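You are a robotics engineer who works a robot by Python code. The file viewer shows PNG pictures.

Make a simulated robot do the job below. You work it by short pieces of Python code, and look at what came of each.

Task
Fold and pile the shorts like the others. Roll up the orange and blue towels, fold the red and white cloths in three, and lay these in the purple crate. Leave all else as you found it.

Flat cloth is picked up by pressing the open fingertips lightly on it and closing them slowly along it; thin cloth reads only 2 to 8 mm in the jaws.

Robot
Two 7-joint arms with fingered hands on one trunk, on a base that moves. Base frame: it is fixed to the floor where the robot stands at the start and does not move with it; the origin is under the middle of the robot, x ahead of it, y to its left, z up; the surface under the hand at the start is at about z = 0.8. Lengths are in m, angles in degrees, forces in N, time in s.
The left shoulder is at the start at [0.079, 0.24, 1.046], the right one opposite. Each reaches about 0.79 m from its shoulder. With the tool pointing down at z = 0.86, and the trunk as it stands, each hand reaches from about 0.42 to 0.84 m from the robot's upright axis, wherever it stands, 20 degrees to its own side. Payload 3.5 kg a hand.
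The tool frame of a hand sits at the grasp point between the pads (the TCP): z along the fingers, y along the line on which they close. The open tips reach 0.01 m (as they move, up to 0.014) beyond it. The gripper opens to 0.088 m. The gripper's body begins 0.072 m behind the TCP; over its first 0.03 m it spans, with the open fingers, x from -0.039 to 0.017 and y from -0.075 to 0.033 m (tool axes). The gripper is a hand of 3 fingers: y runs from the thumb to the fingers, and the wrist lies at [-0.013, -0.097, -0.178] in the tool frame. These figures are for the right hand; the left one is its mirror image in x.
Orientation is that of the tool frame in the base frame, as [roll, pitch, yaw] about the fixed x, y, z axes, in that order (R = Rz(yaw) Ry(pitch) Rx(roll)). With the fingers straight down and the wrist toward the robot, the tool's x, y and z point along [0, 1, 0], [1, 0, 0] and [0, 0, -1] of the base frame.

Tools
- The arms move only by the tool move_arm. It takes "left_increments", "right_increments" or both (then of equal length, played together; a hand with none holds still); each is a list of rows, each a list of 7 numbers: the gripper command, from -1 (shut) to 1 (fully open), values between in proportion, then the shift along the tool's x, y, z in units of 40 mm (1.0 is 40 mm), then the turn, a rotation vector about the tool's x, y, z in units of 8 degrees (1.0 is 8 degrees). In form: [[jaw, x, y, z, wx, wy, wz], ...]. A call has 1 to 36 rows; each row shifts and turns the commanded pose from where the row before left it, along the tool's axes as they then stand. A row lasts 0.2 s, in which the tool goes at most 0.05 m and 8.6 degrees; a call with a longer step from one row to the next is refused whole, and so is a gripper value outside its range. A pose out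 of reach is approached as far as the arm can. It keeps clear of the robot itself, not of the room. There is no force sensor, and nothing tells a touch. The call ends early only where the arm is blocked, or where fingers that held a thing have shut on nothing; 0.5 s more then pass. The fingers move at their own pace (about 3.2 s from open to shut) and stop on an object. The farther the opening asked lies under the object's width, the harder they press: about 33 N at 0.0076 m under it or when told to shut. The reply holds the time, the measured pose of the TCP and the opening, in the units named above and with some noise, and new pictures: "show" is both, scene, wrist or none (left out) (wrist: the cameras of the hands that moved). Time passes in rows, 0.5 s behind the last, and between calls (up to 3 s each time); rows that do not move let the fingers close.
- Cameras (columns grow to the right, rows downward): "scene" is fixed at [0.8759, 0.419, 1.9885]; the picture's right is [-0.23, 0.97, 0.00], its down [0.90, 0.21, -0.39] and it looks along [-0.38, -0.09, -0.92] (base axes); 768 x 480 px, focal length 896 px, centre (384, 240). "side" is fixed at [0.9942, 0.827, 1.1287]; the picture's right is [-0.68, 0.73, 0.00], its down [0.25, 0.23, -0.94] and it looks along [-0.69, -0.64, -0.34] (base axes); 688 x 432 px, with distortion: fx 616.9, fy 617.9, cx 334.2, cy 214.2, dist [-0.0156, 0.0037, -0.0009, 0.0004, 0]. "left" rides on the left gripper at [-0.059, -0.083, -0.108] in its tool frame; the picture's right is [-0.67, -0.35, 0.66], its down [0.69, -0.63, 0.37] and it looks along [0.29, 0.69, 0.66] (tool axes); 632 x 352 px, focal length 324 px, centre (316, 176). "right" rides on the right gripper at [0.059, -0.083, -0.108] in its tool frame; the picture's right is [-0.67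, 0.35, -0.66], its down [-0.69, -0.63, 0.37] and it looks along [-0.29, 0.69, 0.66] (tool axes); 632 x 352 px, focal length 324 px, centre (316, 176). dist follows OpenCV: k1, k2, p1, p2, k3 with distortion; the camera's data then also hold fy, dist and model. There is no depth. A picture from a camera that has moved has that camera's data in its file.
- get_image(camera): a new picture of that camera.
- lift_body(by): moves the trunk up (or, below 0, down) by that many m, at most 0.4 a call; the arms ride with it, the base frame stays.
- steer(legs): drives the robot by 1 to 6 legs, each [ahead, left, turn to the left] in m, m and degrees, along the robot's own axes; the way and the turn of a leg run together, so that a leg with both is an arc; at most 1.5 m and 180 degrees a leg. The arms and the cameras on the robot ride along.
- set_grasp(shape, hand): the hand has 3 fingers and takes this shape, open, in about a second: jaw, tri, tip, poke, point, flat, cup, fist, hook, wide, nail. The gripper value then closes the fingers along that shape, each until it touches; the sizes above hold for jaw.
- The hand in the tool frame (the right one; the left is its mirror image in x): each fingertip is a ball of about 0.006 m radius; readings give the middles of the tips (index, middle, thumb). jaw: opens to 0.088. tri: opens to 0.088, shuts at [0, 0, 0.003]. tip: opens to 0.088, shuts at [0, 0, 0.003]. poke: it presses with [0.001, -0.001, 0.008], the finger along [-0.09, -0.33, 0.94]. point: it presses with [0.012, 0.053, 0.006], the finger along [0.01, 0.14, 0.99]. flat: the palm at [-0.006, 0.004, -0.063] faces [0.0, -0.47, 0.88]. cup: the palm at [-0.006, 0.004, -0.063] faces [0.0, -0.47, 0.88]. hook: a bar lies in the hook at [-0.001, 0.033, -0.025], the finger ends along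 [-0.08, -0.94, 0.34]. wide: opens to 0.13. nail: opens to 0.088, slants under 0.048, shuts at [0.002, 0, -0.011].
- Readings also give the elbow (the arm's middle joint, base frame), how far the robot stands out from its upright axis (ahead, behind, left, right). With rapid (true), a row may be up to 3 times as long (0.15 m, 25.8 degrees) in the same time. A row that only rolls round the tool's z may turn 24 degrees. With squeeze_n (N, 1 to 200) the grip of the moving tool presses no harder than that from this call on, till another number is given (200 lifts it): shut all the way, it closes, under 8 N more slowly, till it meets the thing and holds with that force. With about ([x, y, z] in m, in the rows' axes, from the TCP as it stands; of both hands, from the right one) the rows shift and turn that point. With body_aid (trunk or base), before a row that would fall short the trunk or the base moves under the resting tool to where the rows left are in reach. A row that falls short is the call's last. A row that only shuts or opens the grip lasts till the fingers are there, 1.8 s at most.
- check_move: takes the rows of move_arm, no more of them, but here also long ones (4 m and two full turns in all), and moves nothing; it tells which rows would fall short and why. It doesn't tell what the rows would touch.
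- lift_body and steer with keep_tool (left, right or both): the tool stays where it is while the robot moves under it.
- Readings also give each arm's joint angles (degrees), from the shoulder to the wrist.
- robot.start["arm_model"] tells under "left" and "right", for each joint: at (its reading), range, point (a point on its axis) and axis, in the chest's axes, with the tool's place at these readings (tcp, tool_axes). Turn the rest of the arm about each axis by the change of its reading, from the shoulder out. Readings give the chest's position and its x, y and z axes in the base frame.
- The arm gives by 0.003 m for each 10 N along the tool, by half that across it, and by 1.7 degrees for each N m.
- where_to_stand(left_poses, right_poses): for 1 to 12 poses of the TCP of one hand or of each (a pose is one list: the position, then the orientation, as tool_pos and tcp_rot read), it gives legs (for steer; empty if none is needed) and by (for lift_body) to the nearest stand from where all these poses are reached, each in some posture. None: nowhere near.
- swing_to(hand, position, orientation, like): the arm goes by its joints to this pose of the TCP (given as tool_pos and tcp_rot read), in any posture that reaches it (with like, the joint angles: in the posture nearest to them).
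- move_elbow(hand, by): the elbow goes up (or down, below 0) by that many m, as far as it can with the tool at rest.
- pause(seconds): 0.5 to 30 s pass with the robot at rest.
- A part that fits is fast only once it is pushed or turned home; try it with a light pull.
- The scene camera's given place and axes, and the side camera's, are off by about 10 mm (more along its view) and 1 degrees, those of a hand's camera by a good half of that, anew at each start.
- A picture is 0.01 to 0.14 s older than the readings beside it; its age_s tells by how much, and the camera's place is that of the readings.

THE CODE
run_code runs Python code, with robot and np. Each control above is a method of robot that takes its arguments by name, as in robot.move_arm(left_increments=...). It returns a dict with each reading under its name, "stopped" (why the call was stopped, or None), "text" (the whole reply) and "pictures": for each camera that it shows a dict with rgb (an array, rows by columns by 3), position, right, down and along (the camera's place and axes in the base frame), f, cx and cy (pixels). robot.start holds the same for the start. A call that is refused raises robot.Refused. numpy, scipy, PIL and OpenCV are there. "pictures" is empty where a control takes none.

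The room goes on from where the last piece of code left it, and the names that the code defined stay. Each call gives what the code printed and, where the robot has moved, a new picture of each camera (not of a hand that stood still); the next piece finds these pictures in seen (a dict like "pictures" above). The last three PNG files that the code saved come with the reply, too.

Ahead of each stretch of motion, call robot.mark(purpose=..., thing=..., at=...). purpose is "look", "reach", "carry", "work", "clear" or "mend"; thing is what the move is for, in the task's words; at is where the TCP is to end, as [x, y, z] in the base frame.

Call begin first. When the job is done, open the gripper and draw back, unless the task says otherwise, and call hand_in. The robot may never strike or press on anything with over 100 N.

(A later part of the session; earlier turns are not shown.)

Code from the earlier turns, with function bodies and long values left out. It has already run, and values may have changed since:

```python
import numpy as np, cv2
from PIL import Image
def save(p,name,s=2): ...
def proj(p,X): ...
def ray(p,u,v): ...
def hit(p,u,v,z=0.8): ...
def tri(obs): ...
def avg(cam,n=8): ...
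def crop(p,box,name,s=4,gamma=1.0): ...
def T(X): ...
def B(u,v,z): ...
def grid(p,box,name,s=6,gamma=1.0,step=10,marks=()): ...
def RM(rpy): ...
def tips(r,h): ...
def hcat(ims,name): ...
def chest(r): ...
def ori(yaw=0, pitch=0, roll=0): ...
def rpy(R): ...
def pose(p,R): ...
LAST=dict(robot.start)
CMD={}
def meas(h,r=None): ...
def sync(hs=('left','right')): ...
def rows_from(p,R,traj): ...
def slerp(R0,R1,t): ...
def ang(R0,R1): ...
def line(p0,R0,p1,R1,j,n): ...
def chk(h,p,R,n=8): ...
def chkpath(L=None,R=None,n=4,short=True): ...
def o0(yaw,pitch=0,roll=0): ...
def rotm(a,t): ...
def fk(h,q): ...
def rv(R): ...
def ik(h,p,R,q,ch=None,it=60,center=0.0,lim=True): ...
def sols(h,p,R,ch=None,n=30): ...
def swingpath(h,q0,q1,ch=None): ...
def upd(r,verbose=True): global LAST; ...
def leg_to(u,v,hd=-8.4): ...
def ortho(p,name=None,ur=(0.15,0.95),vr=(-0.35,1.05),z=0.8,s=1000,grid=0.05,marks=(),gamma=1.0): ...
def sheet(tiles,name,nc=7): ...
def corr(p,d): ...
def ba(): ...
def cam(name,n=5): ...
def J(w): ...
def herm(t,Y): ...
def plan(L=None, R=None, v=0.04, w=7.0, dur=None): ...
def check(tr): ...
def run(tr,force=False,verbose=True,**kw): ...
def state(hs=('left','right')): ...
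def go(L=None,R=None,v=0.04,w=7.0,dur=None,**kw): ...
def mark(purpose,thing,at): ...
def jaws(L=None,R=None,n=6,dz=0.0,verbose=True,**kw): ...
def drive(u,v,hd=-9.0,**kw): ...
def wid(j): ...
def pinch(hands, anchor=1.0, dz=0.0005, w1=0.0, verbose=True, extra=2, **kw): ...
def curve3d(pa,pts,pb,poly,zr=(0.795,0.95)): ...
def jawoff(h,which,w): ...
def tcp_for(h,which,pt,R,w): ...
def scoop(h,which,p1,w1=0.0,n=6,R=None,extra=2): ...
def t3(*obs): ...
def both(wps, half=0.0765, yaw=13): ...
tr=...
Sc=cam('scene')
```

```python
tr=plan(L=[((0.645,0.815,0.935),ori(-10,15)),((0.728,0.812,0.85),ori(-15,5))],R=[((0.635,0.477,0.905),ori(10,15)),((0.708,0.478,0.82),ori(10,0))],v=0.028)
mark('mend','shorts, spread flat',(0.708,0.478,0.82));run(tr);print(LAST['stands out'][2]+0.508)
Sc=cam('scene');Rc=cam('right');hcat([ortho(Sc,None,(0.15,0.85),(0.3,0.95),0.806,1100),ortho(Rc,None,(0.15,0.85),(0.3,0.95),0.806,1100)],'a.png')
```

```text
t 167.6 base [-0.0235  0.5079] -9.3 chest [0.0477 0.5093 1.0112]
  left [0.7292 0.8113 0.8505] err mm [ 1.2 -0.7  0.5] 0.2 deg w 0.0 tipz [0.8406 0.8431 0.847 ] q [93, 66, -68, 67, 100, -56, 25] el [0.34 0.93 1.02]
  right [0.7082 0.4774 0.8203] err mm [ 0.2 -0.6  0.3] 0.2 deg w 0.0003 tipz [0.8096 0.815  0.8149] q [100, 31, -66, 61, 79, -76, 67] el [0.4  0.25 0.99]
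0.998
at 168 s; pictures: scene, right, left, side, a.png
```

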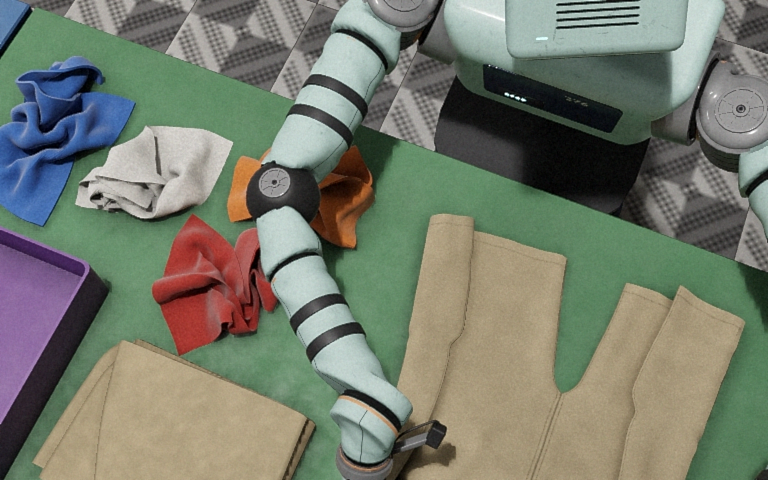

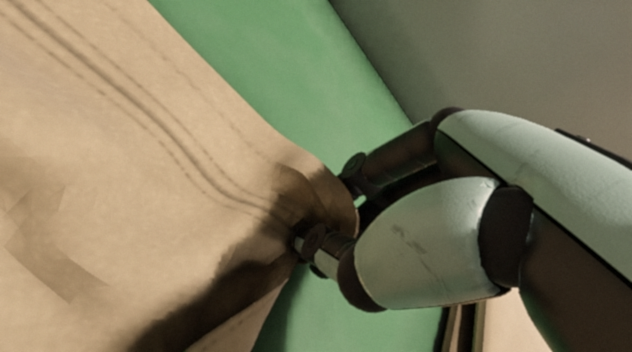

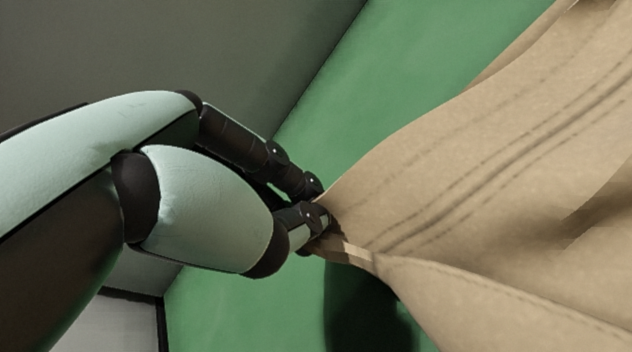

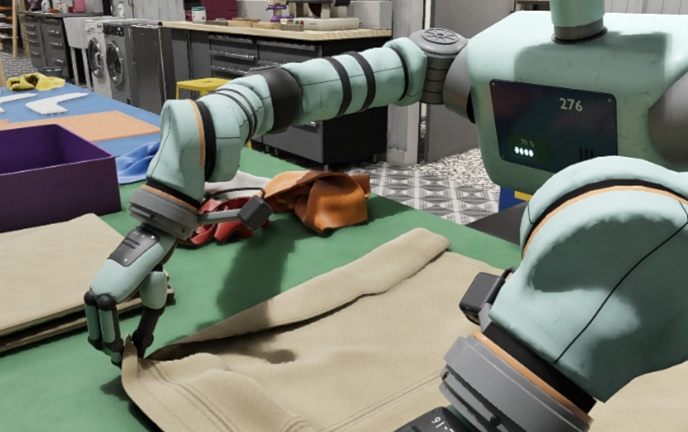

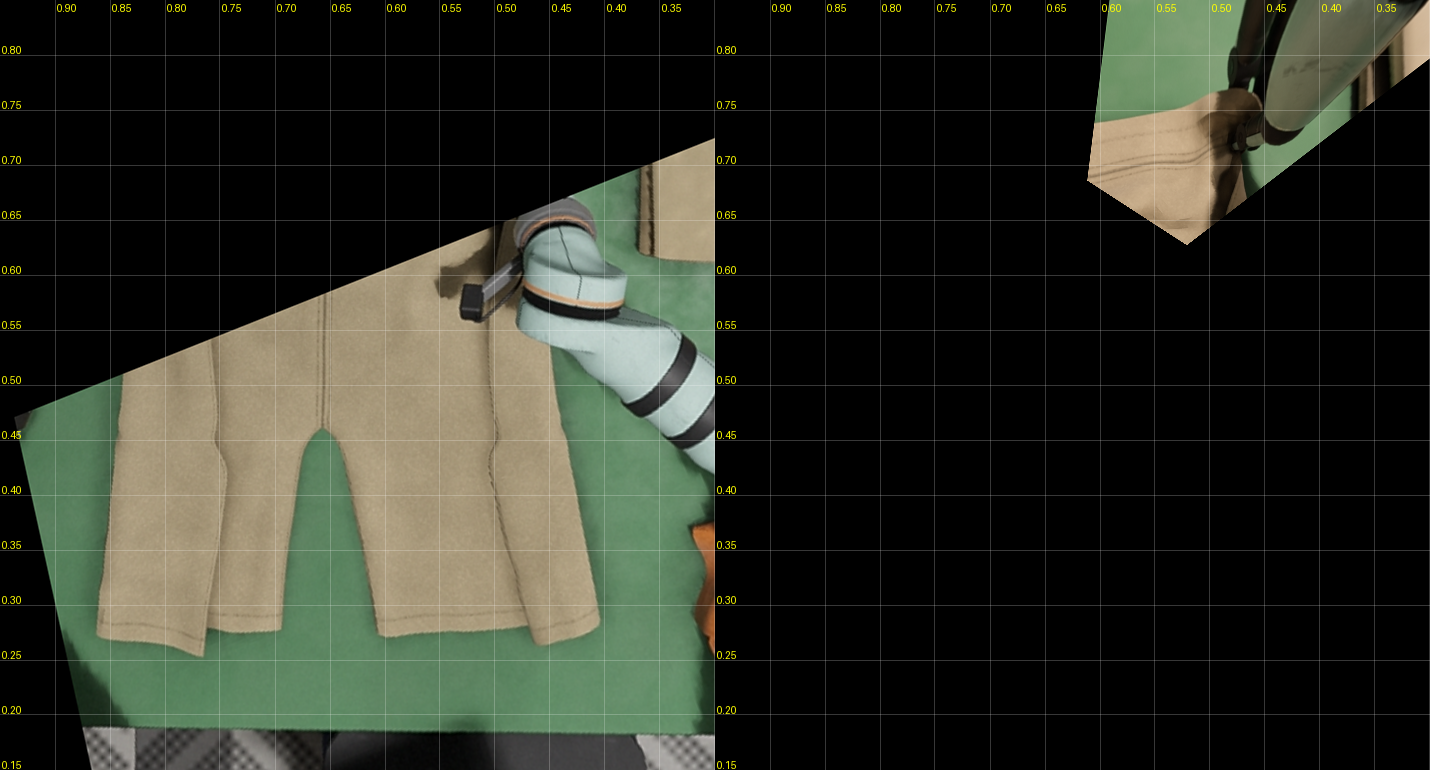

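```python
state()
ps=cam('scene',4); pd=cam('side',4)
ortho(ps,'o1.png',(0.15,0.80),(0.0,1.0),0.803,1100,grid=0.05)
save(pd,'side.png',2)
import inspect
```

```text
t 167.6 base [-0.0235  0.5079] -9.3 chest [0.0477 0.5093 1.0112]
  left [0.7292 0.8113 0.8505] err mm [ 1.2 -0.7  0.5] 0.2 deg w 0.0 tipz [0.8406 0.8431 0.847 ] q [93, 66, -68, 67, 100, -56, 25] el [0.34 0.93 1.02]
  right [0.7082 0.4774 0.8203] err mm [ 0.2 -0.6  0.3] 0.2 deg w 0.0003 tipz [0.8096 0.815  0.8149] q [100, 31, -66, 61, 79, -76, 67] el [0.4  0.25 0.99]
at 168 s; pictures: o1.png, side.png
```

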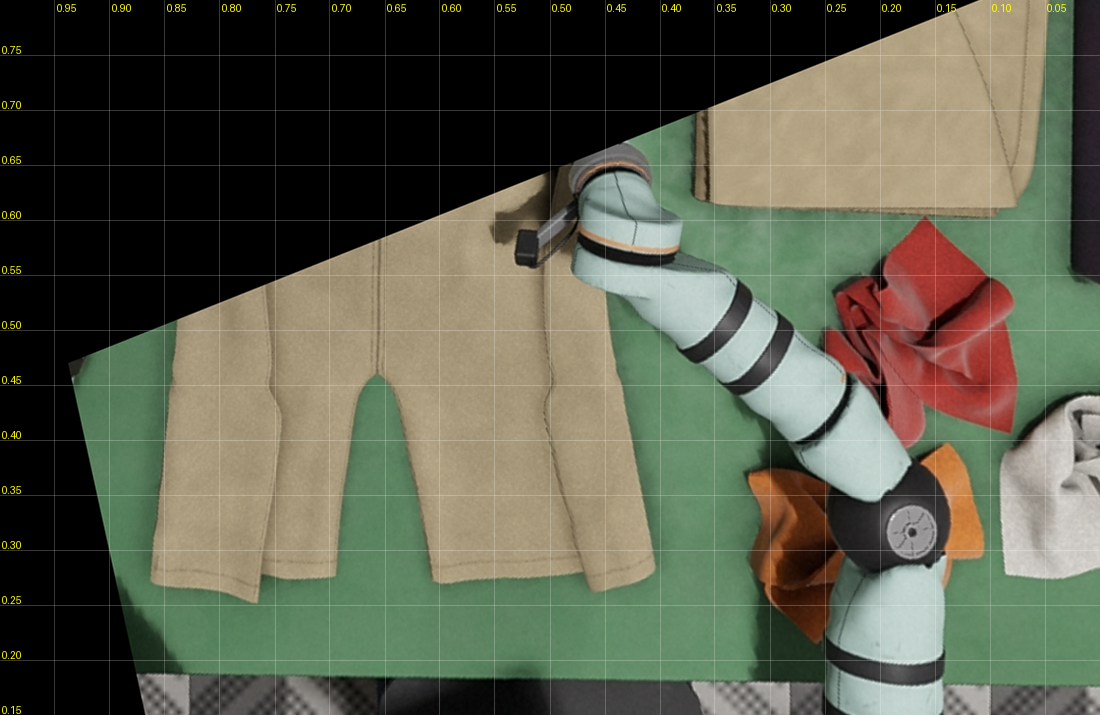

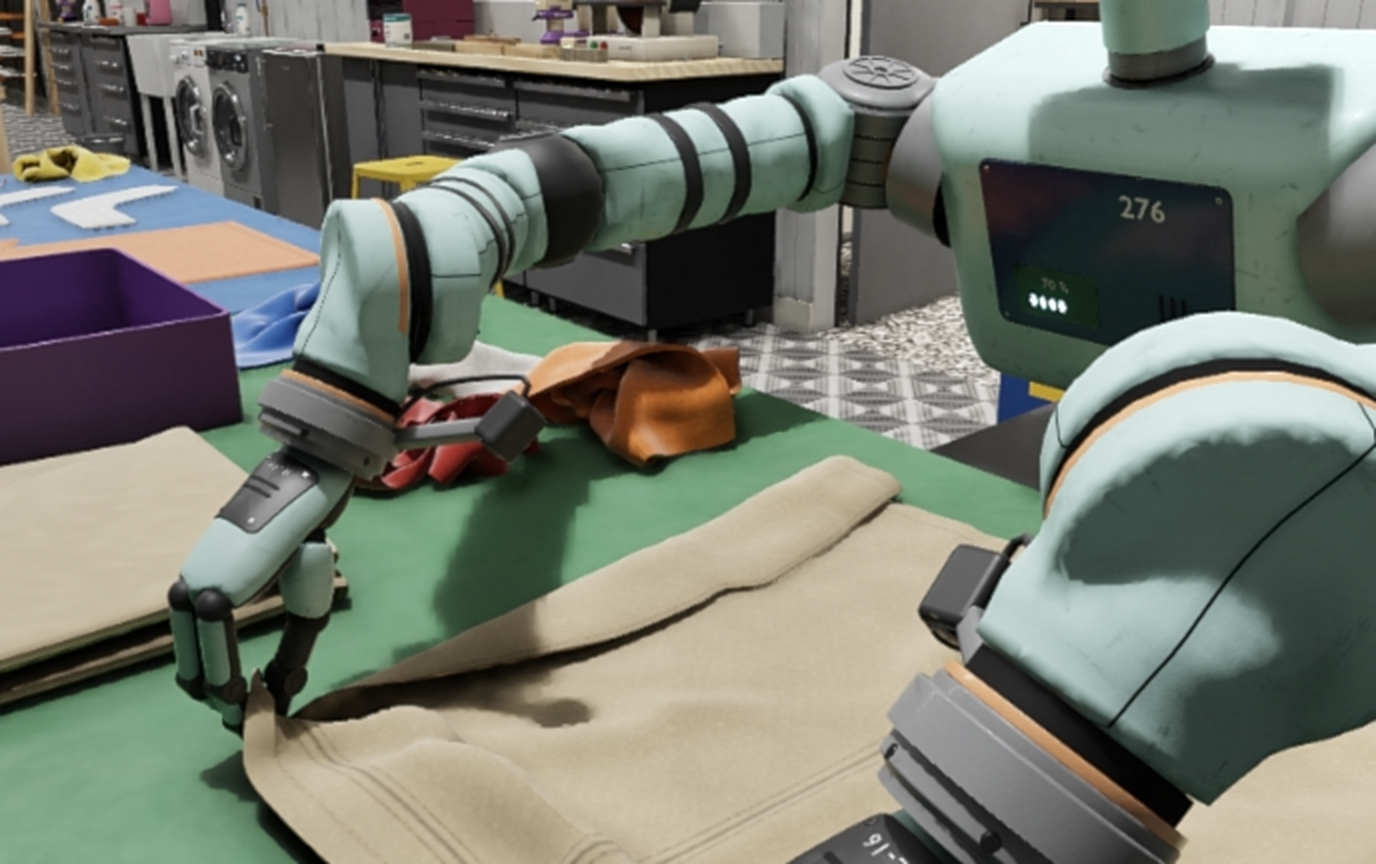

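```python
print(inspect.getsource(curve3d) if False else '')
pr=cam('right',4); pl=cam('left',4)
grid(pd,(130,210,480,400),'g1.png',4,1.0,20)
hcat([Image.fromarray(pl['rgb'].astype(np.uint8)).resize((948,528)),Image.fromarray(pr['rgb'].astype(np.uint8)).resize((948,528))],'w.png') if 'Image' in globals() else None
ortho(ps,'o1.png',(0.22,0.66),(0.32,0.62),0.805,2400,grid=0.02)
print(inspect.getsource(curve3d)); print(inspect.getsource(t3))
```

```text
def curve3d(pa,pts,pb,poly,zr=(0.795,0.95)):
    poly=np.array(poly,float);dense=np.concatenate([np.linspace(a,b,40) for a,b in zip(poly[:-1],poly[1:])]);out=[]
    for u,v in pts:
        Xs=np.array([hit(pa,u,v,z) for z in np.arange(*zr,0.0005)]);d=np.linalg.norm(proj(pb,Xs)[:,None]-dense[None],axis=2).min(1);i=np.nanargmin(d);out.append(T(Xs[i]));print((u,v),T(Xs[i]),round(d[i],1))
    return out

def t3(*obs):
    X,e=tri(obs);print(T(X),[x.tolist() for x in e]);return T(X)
at 168 s; pictures: g1.png, w.png, o1.png
```

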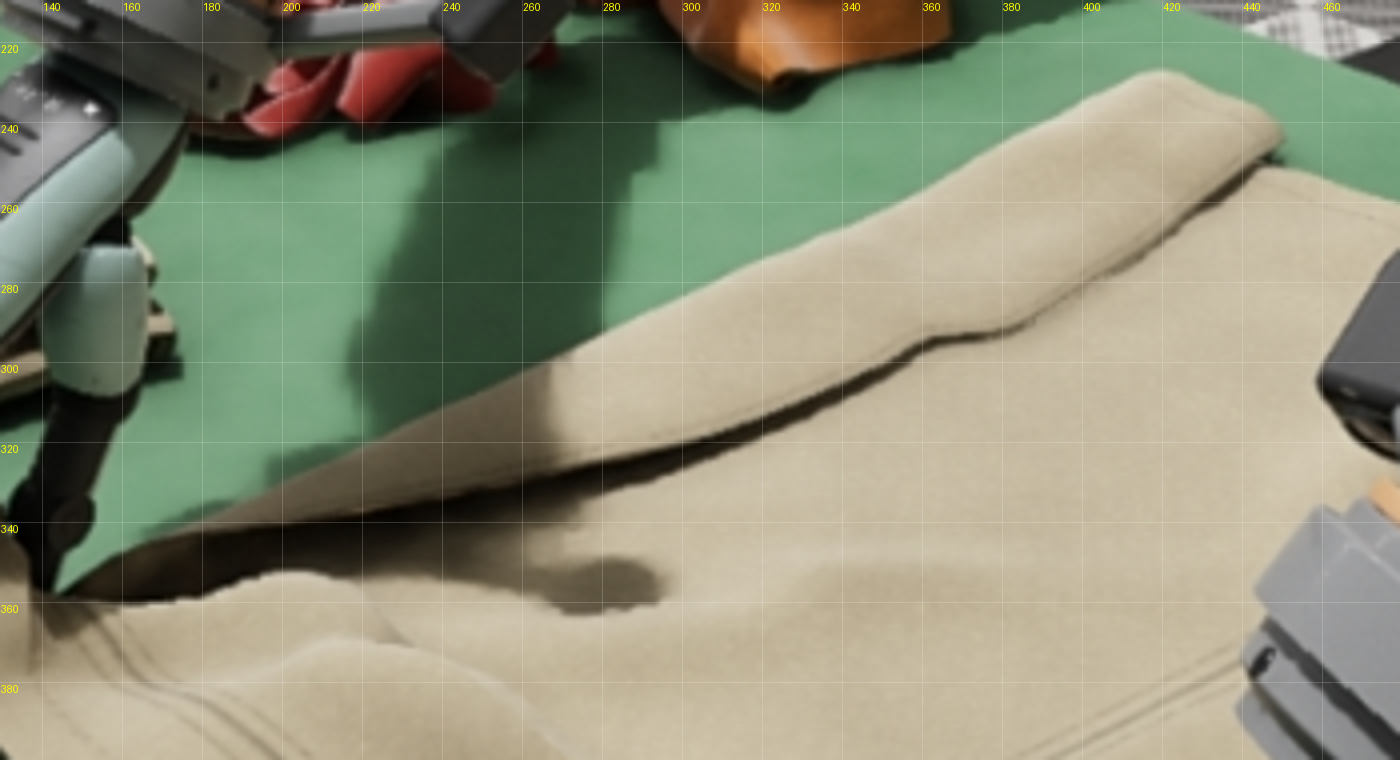

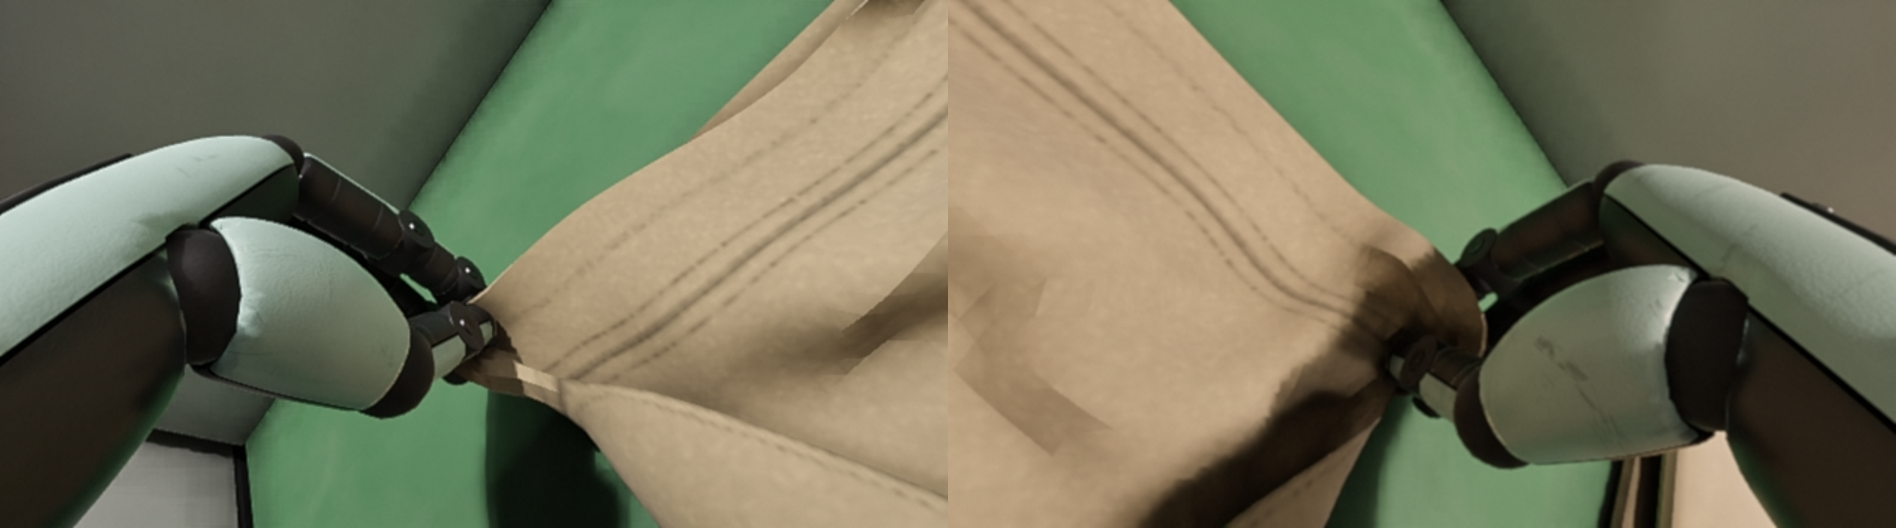

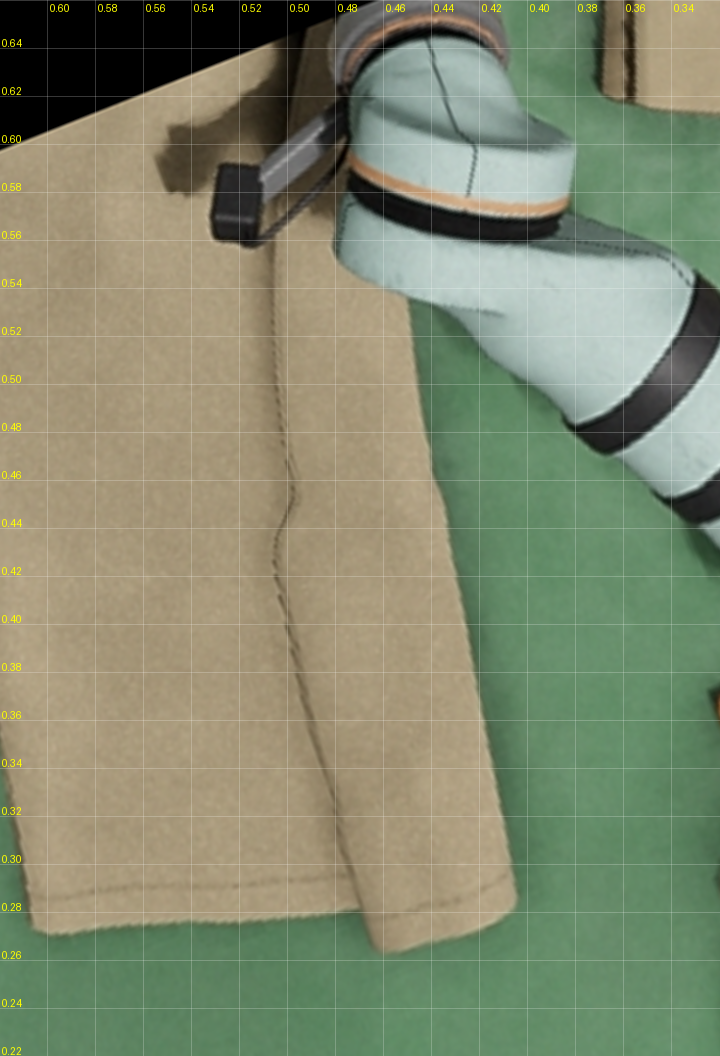

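```python
edge=[(0.645,0.494),(0.62,0.498),(0.58,0.504),(0.54,0.506),(0.50,0.504),(0.47,0.499),(0.455,0.497),(0.43,0.505),(0.41,0.503),(0.36,0.491),(0.32,0.479),(0.28,0.469),(0.266,0.465)]
poly=proj(ps,np.array([B(u,v,0.805) for u,v in edge]))
curve3d(pd,[(180,343),(220,337),(260,329),(300,319),(340,304),(362,294),(382,290),(410,274),(440,251),(449,243)],ps,poly)
print()
fold=[(0.54,0.45),(0.48,0.443),(0.45,0.435),(0.40,0.427),(0.34,0.415),(0.285,0.405)]
poly=proj(ps,np.array([B(u,v,0.805) for u,v in fold]))
curve3d(pd,[(300,283),(340,265),(380,245),(415,228)],ps,poly)
```

```text
(180, 343) [0.6695 0.4866 0.824 ] 18.8
(220, 337) [0.6336 0.4971 0.8215] 0.3
(260, 329) [0.5928 0.5029 0.8175] 0.1
(300, 319) [0.5468 0.5063 0.8135] 0.3
(340, 304) [0.4908 0.5025 0.81  ] 0.1
(362, 294) [0.4544 0.4972 0.808 ] 0.3
(382, 290) [0.4311 0.5051 0.8085] 0.0
(410, 274) [0.3751 0.4943 0.8075] 0.2
(440, 251) [0.2988 0.4734 0.8095] 0.2
(449, 243) [0.274  0.4668 0.812 ] 0.1

(300, 283) [0.5035 0.4464 0.818 ] 0.0
(340, 265) [0.4337 0.4327 0.815 ] 0.3
(380, 245) [0.3538 0.4179 0.815 ] 0.4
(415, 228) [0.2829 0.4123 0.8195] 6.8
at 168 s; pictures: none, as the robot has not moved
```

```python
for uc,roll,yaw in [(0.385,-30,10),(0.385,-20,10),(0.40,-30,10),(0.42,-25,10),(0.385,30,10),(0.385,0,10),(0.42,0,10)]:
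    Rr=ori(yaw,0,roll)
    tr=plan(R=[((0.705,0.477,0.85),None,1),((uc+0.03,0.53,0.85),Rr,1),((uc,0.52,0.815),Rr,1),((uc,0.42,0.815),Rr,1),((uc,0.35,0.815),Rr,1)])
    print(uc,roll,len(tr['right']),check(tr)[:260]);print()
```

```text
0.385 -30 16 right hand would fall short: row 15 (row 15: joint 4 at its end (1 is at the shoulder); short by 0.005 m and 0.0 degrees; the last pose is in reach with the trunk moved by 0.05 m; with body_aid the robot looks for a place from which the rows are in reach)

0.385 -20 16 right hand would fall short: row 15 (row 15: joint 4 at its end (1 is at the shoulder); short by 0.032 m and 0.0 degrees; the last pose is in reach with the trunk moved by 0.05 m; with body_aid the robot looks for a place from which the rows are in reach)

0.4 -30 15 every row is in reach

0.42 -25 14 every row is in reach

0.385 30 16 right hand would fall short: row 13, 14, 15, 16 (row 13: the arm would meet the robot's body; short by 0.032 m and 0.0 degrees; another posture of the arm reaches the last pose; with body_aid the robot looks for a place from which the rows are in reach)

0.385 0 16 right hand would fall short: row 13, 14, 15, 16 (row 13: joint 4 at its end (1 is at the shoulder); short by 0.007 m and 0.0 degrees; the last pose is in reach with the trunk moved by 0.05 m; with body_aid the robot looks for a place from which the rows are in

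0.42 0 14 every row is in reach
at 168 s; pictures: scene, side
```

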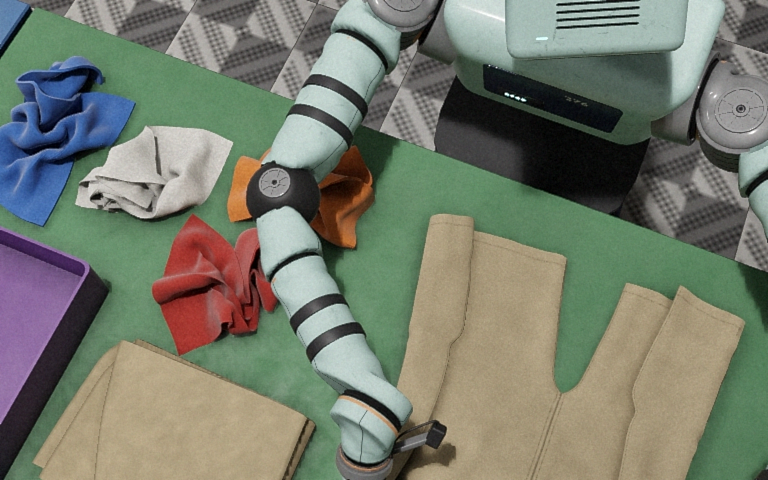

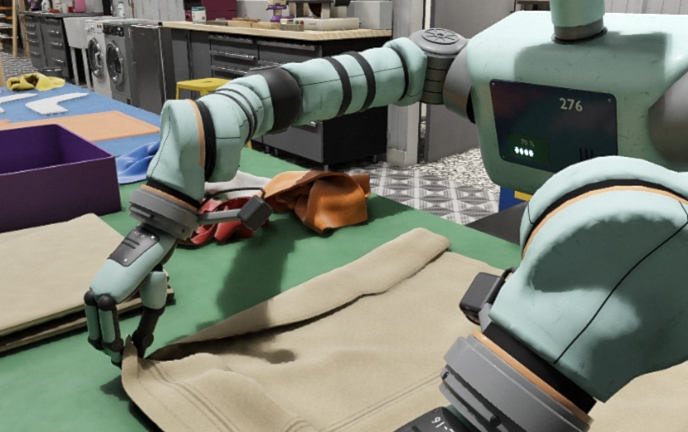

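```python
mark('clear','shorts',(0.70,0.477,0.86))
jaws(R=0.035,n=5,dz=0.004,verbose=False)
Rr=ori(10,1.5,-30)
mark('mend','shorts',(0.405,0.525,0.8135))
go(R=[((0.703,0.477,0.865),None,J(0.05)),((0.46,0.535,0.86),Rr,1),((0.405,0.53,0.8135),Rr,1)],v=0.035)
tips(LAST,'right') if False else None
pr=cam('right',3);save(pr,'r.png',2)
```

```text
t 173.1 base [-0.0235  0.508 ] -9.3 chest [0.0474 0.5098 1.0104]
  right [0.4059 0.5306 0.8139] err mm [0.9 0.6 0.4] 0.2 deg w 0.088 tipz [0.8049 0.8102 0.8062] q [129, 18, -97, 115, 114, -125, 147] el [0.38 0.35 1.11]
at 173 s; pictures: scene, right, side, r.png
```

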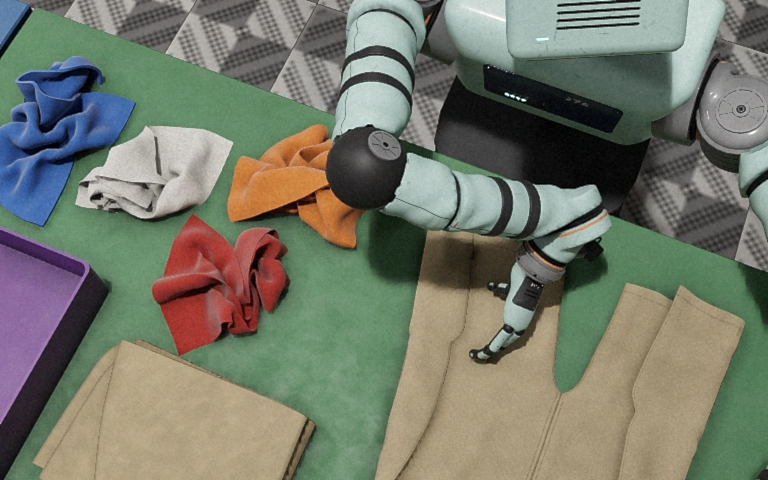

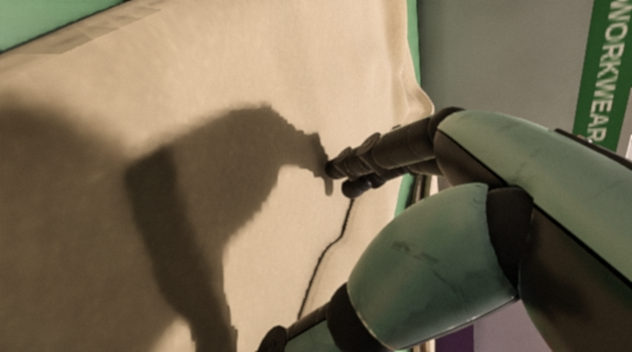

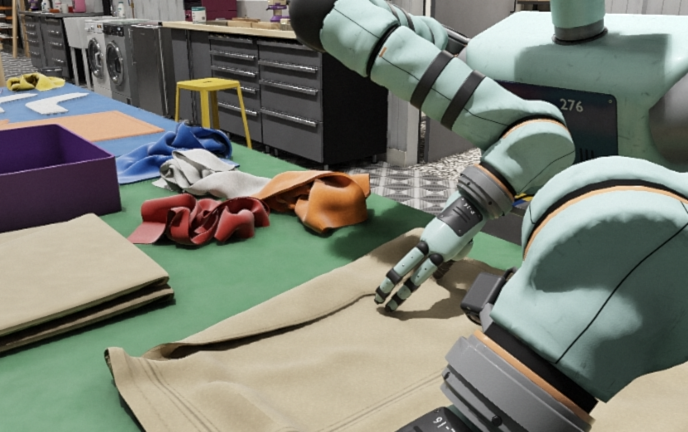

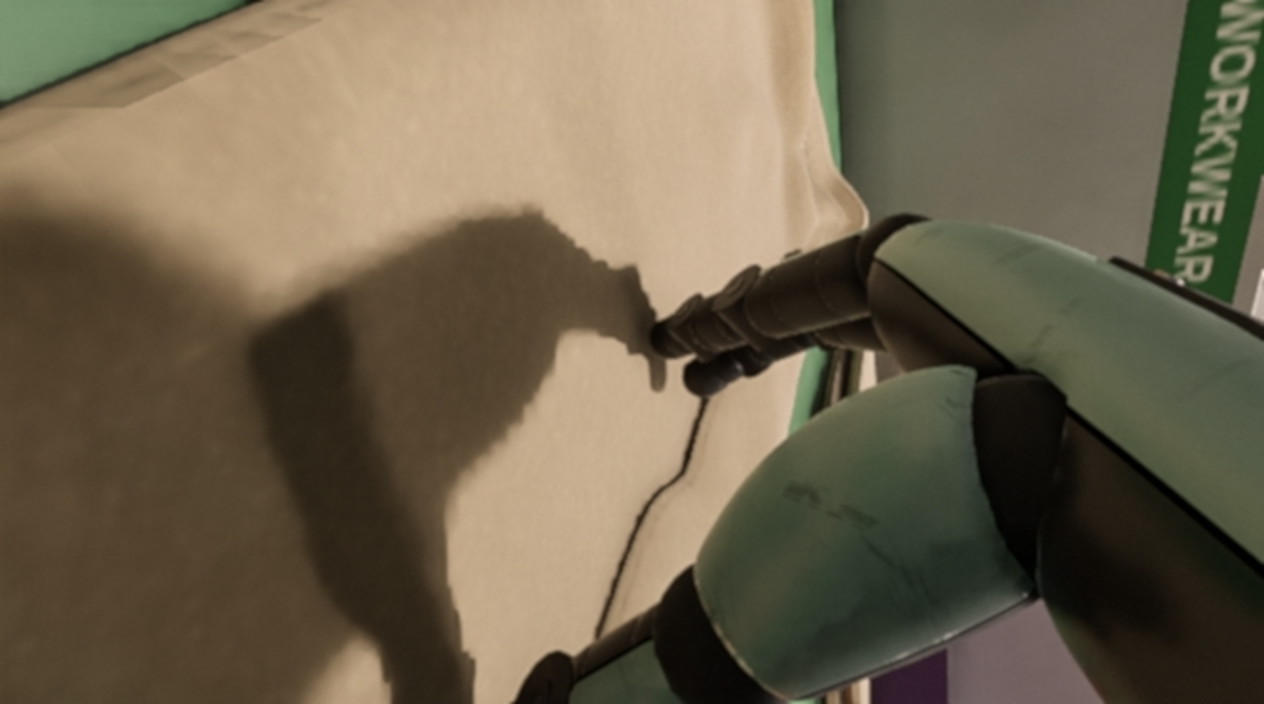

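```python
mark('mend','shorts',(0.40,0.44,0.8145))
Rr=ori(10,2.0,-30)
go(R=[((0.404,0.51,0.8125),Rr,1),((0.402,0.475,0.8128),Rr,1),((0.402,0.44,0.8145),Rr,1)],v=0.018)
pr=cam('right',3);pd=cam('side',3);ps=cam('scene',3)
crop(pd,(80,180,520,420),'s.png',3)
```

```text
t 174.9 base [-0.0235  0.508 ] -9.3 chest [0.0484 0.5095 1.008 ]
  right [0.4022 0.4408 0.8152] err mm [0.2 0.8 0.7] 0.2 deg w 0.088 tipz [0.8067 0.8119 0.807 ] q [128, 33, -101, 133, 109, -125, 151] el [0.39 0.27 1.12]
at 175 s; pictures: scene, right, side, s.png
```

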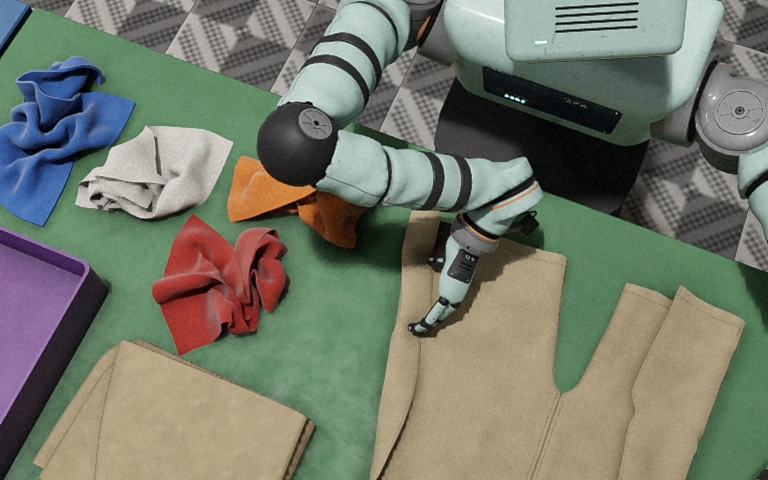

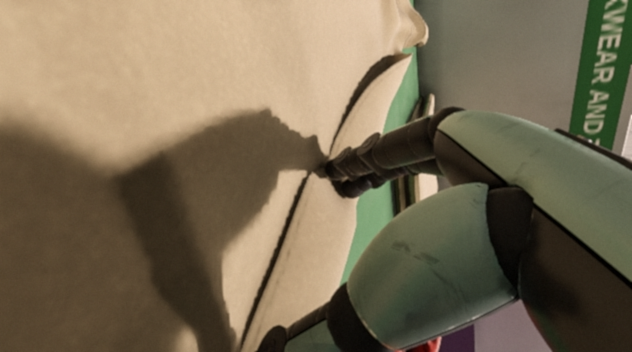

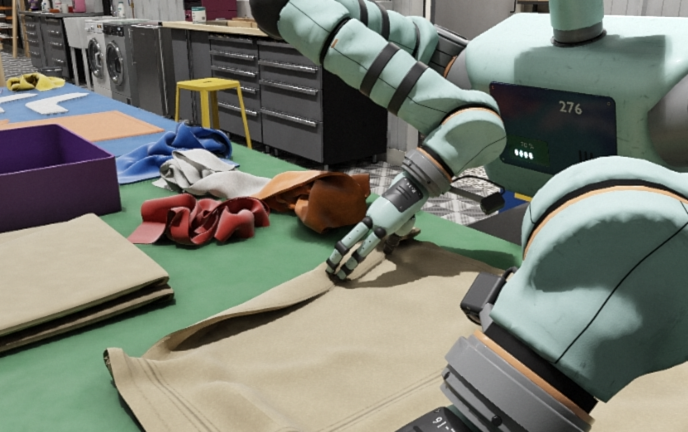

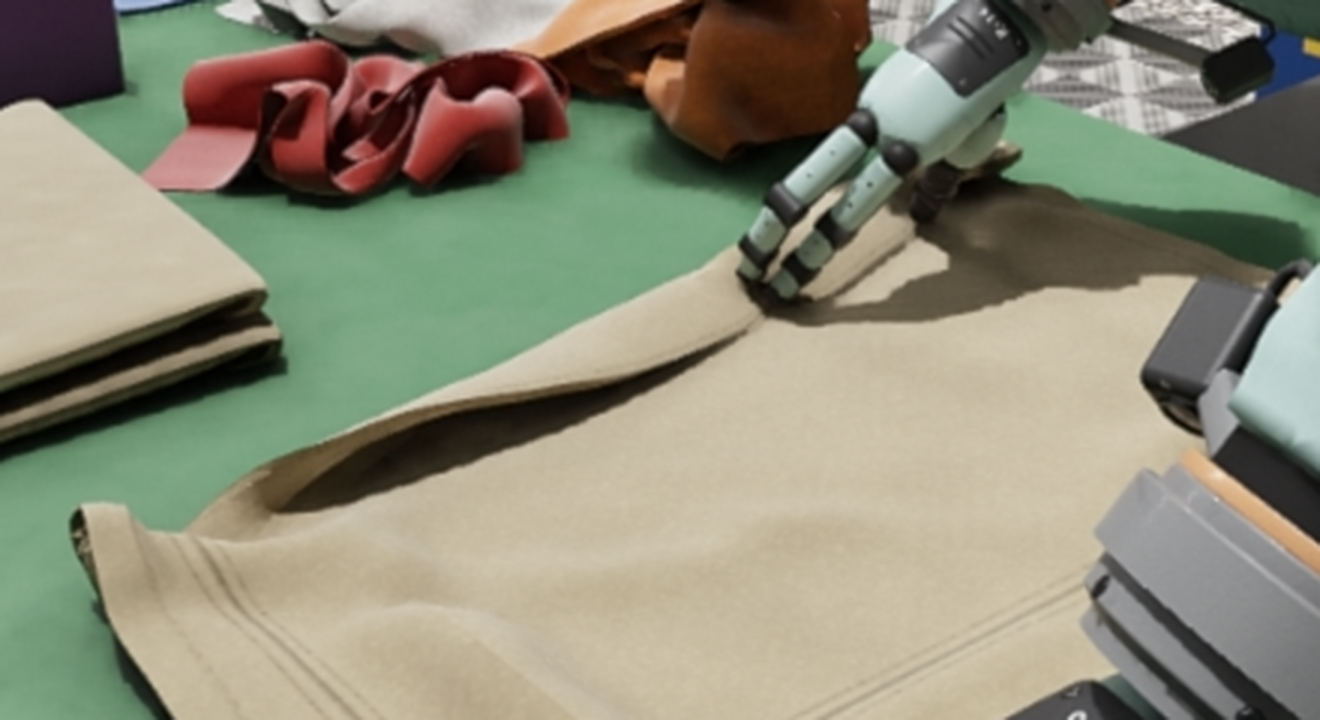

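```python
mark('mend','shorts',(0.405,0.352,0.8135))
go(R=[((0.404,0.40,0.8145),ori(10,2,-32),1),((0.405,0.352,0.8135),ori(10,2,-32),1)],v=0.018)
pr=cam('right',3);pd=cam('side',3);ps=cam('scene',3)
crop(pd,(80,180,520,420),'s.png',3)
```

```text
t 177.0 base [-0.0235  0.508 ] -9.3 chest [0.0469 0.5091 1.0114]
  right [0.4054 0.3521 0.8142] err mm [0.4 0.1 0.7] 0.4 deg w 0.088 tipz [0.806  0.8116 0.8058] q [124, 49, -106, 144, 100, -126, 148] el [0.37 0.19 1.12]
at 177 s; pictures: scene, right, side, s.png
```

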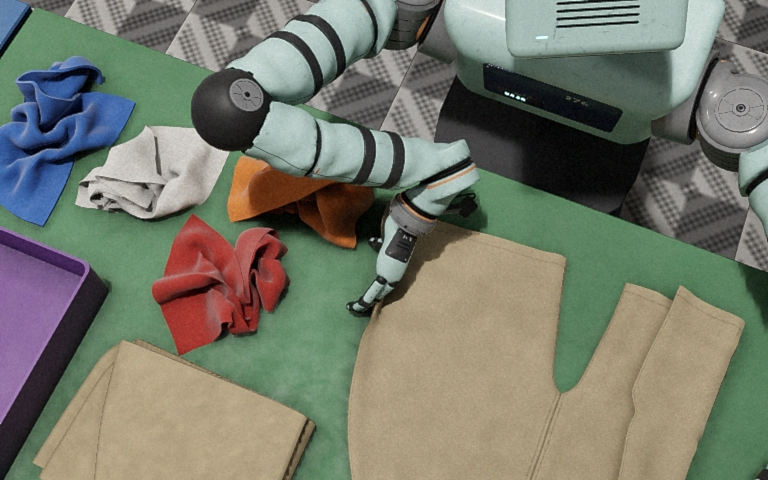

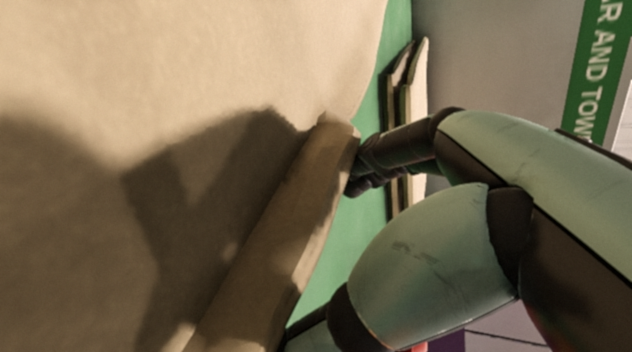

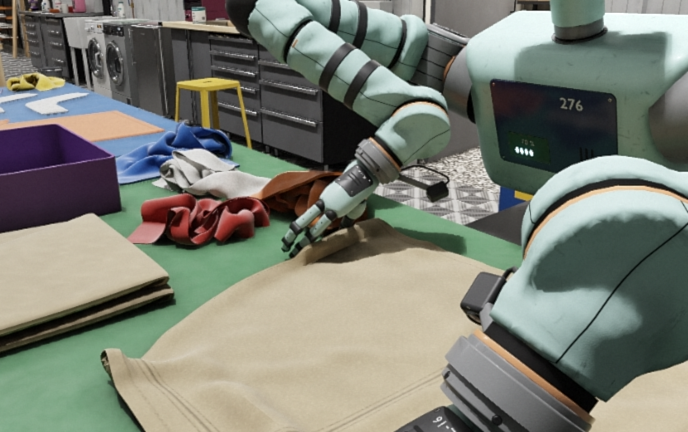

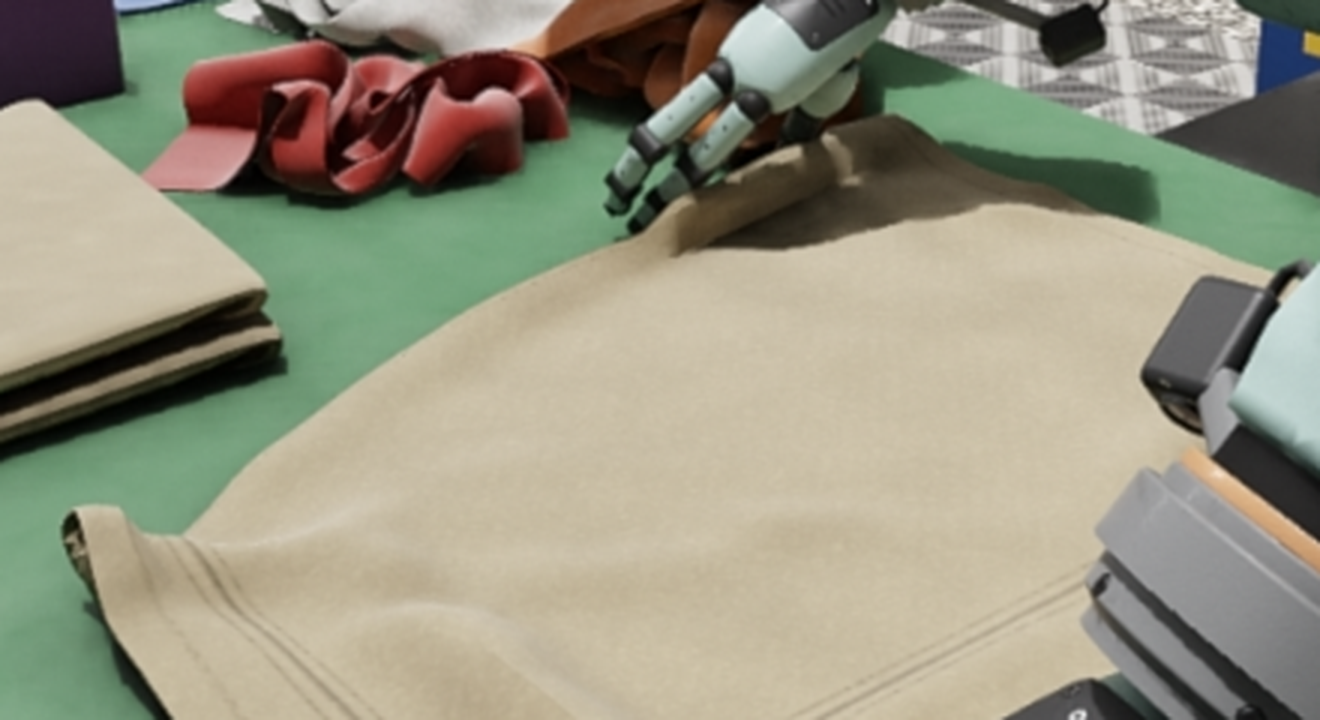

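```python
ortho(ps,'o0.png',(0.22,0.66),(0.26,0.62),0.805,2000,grid=0.02)
mark('reach','shorts',(0.42,0.50,0.89))
go(R=[((0.41,0.35,0.85),ori(10,0,-30),1),((0.42,0.50,0.89),ori(10,0,-20),1)],v=0.035)
pr=cam('right',3);pd=cam('side',3);ps=cam('scene',3)
crop(pd,(180,140,520,340),'s.png',4)
ortho(ps,'o1.png',(0.22,0.66),(0.26,0.62),0.805,2000,grid=0.02)
```

```text
t 178.9 base [-0.0235  0.5079] -9.3 chest [0.0472 0.5096 1.0109]
  right [0.42   0.501  0.8909] err mm [0.  1.  0.9] 0.3 deg w 0.088 tipz [0.8813 0.8842 0.8844] q [133, 36, -89, 123, 114, -116, 136] el [0.37 0.27 1.16]
at 179 s; pictures: scene, right, side, o0.png, s.png, o1.png
```

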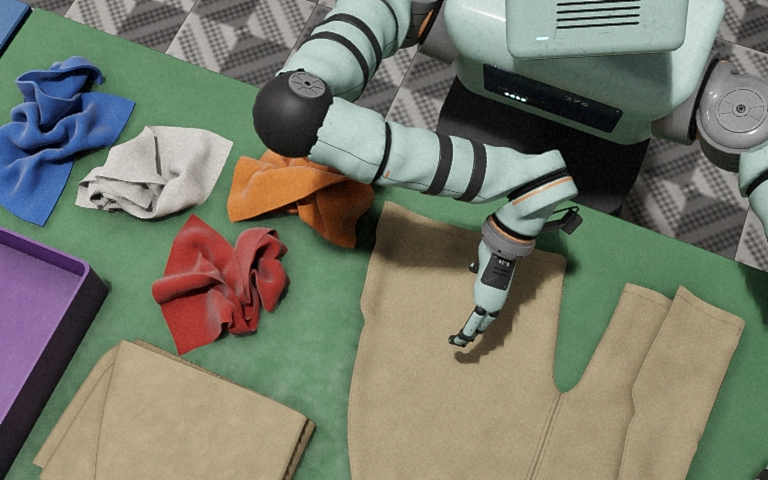

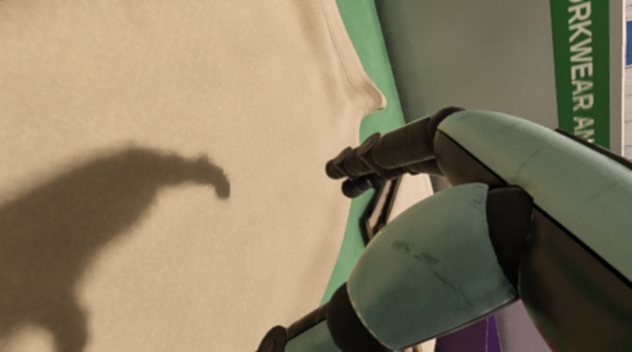

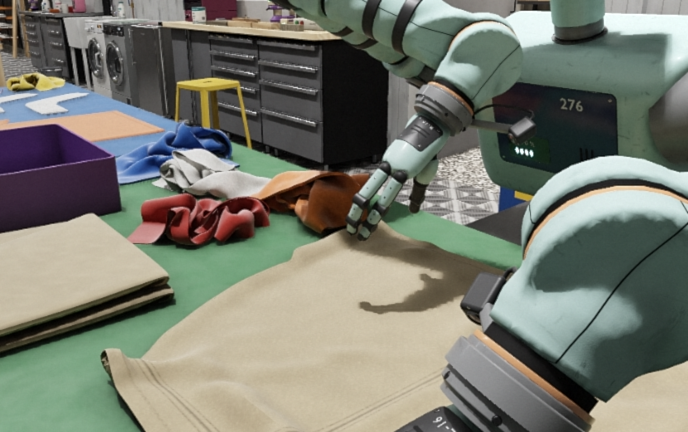

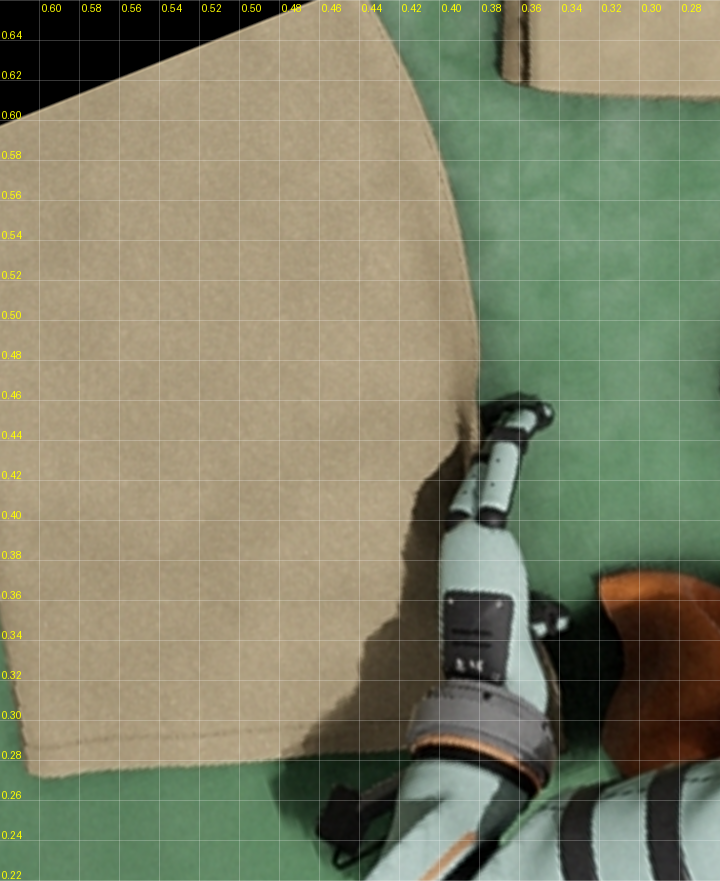

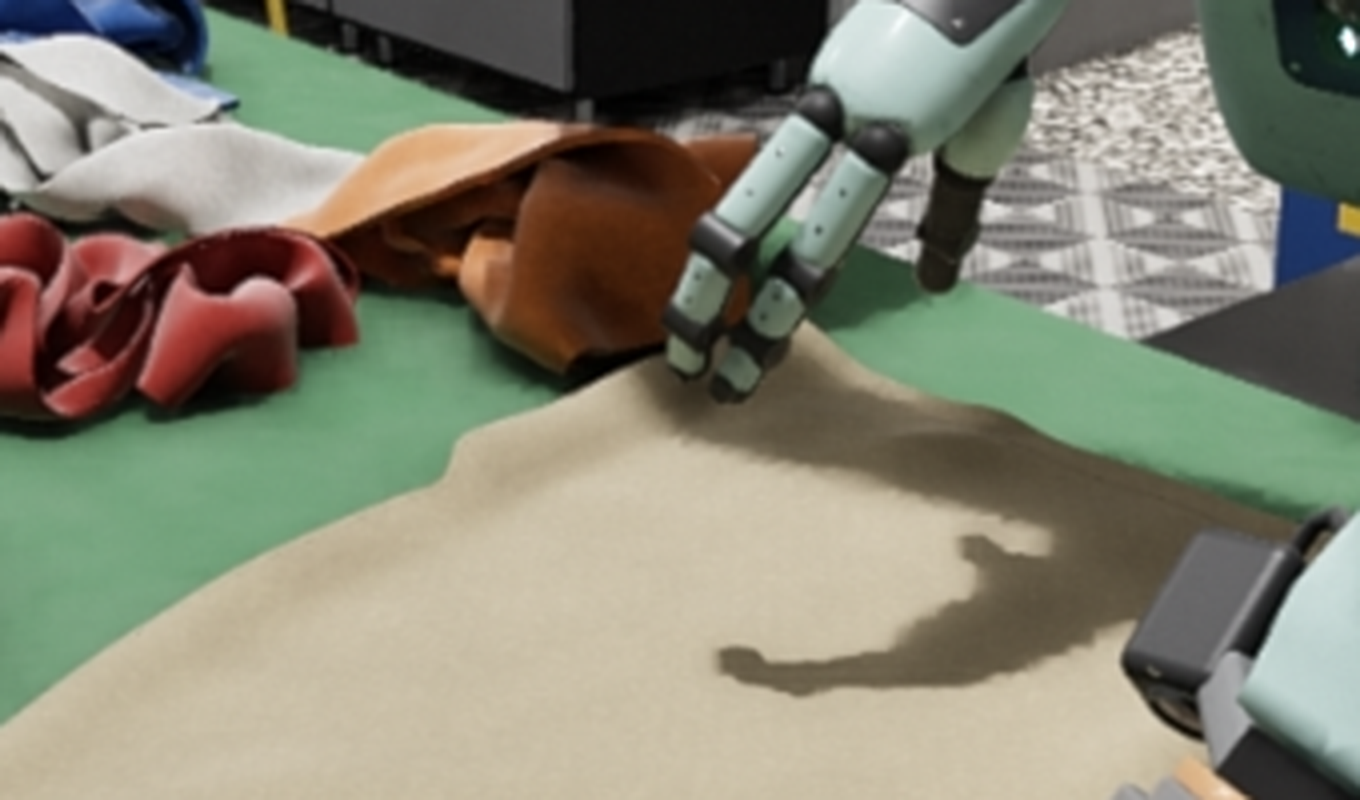

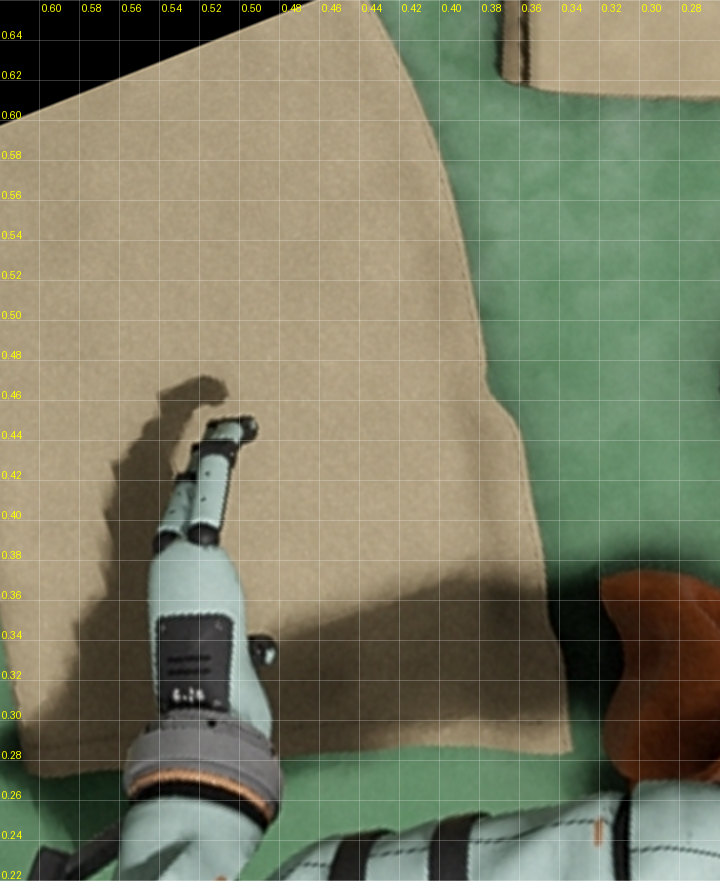

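```python
for j in robot.start['arm_model']['left']['joints'] if isinstance(robot.start['arm_model']['left'],dict) and 'joints' in robot.start['arm_model']['left'] else []: print(j['range'],end=' ')
print()
ortho(ps,'o1.png',(0.22,0.50),(0.66,0.92),0.806,3200,grid=0.02)
pl=cam('left',4);crop(pl,(250,120,632,352),'l.png',3.5)
for yaw,pit,roll in [(90,0,20),(90,0,0),(90,10,10),(90,25,10),(75,0,15),(105,0,0)]:
    Rr=ori(yaw,pit,roll)
    tr=plan(R=[((0.30,0.70,0.87),Rr,1),((0.275,0.775,0.812),Rr,1),((0.28,0.70,0.88),Rr,1),((0.285,0.575,0.83),Rr,1)])
    print(yaw,pit,roll,len(tr['right']),check(tr)[:260]);print()
for yaw,pit,roll in [(90,0,-25),(90,0,-35),(75,0,-25),(60,10,-20),(90,20,-35),(110,0,-35)]:
    Rl=ori(yaw,pit,roll)
    tr=plan(L=[((0.725,0.76,0.88),ori(15,5,0),-1),((0.735,0.71,0.83),Rl,-1)])
    print(yaw,pit,roll,len(tr['left']),check(tr)[:260]);print()
```

```text
90 0 20 27 every row is in reach

90 0 0 26 every row is in reach

90 10 10 27 every row is in reach

90 25 10 28 every row is in reach

75 0 15 24 every row is in reach

105 0 0 29 every row is in reach

90 0 -25 20 every row is in reach

90 0 -35 20 every row is in reach

75 0 -25 17 every row is in reach

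60 10 -20 14 every row is in reach

90 20 -35 19 every row is in reach

110 0 -35 23 every row is in reach
at 179 s; pictures: scene, side, o1.png, l.png
```

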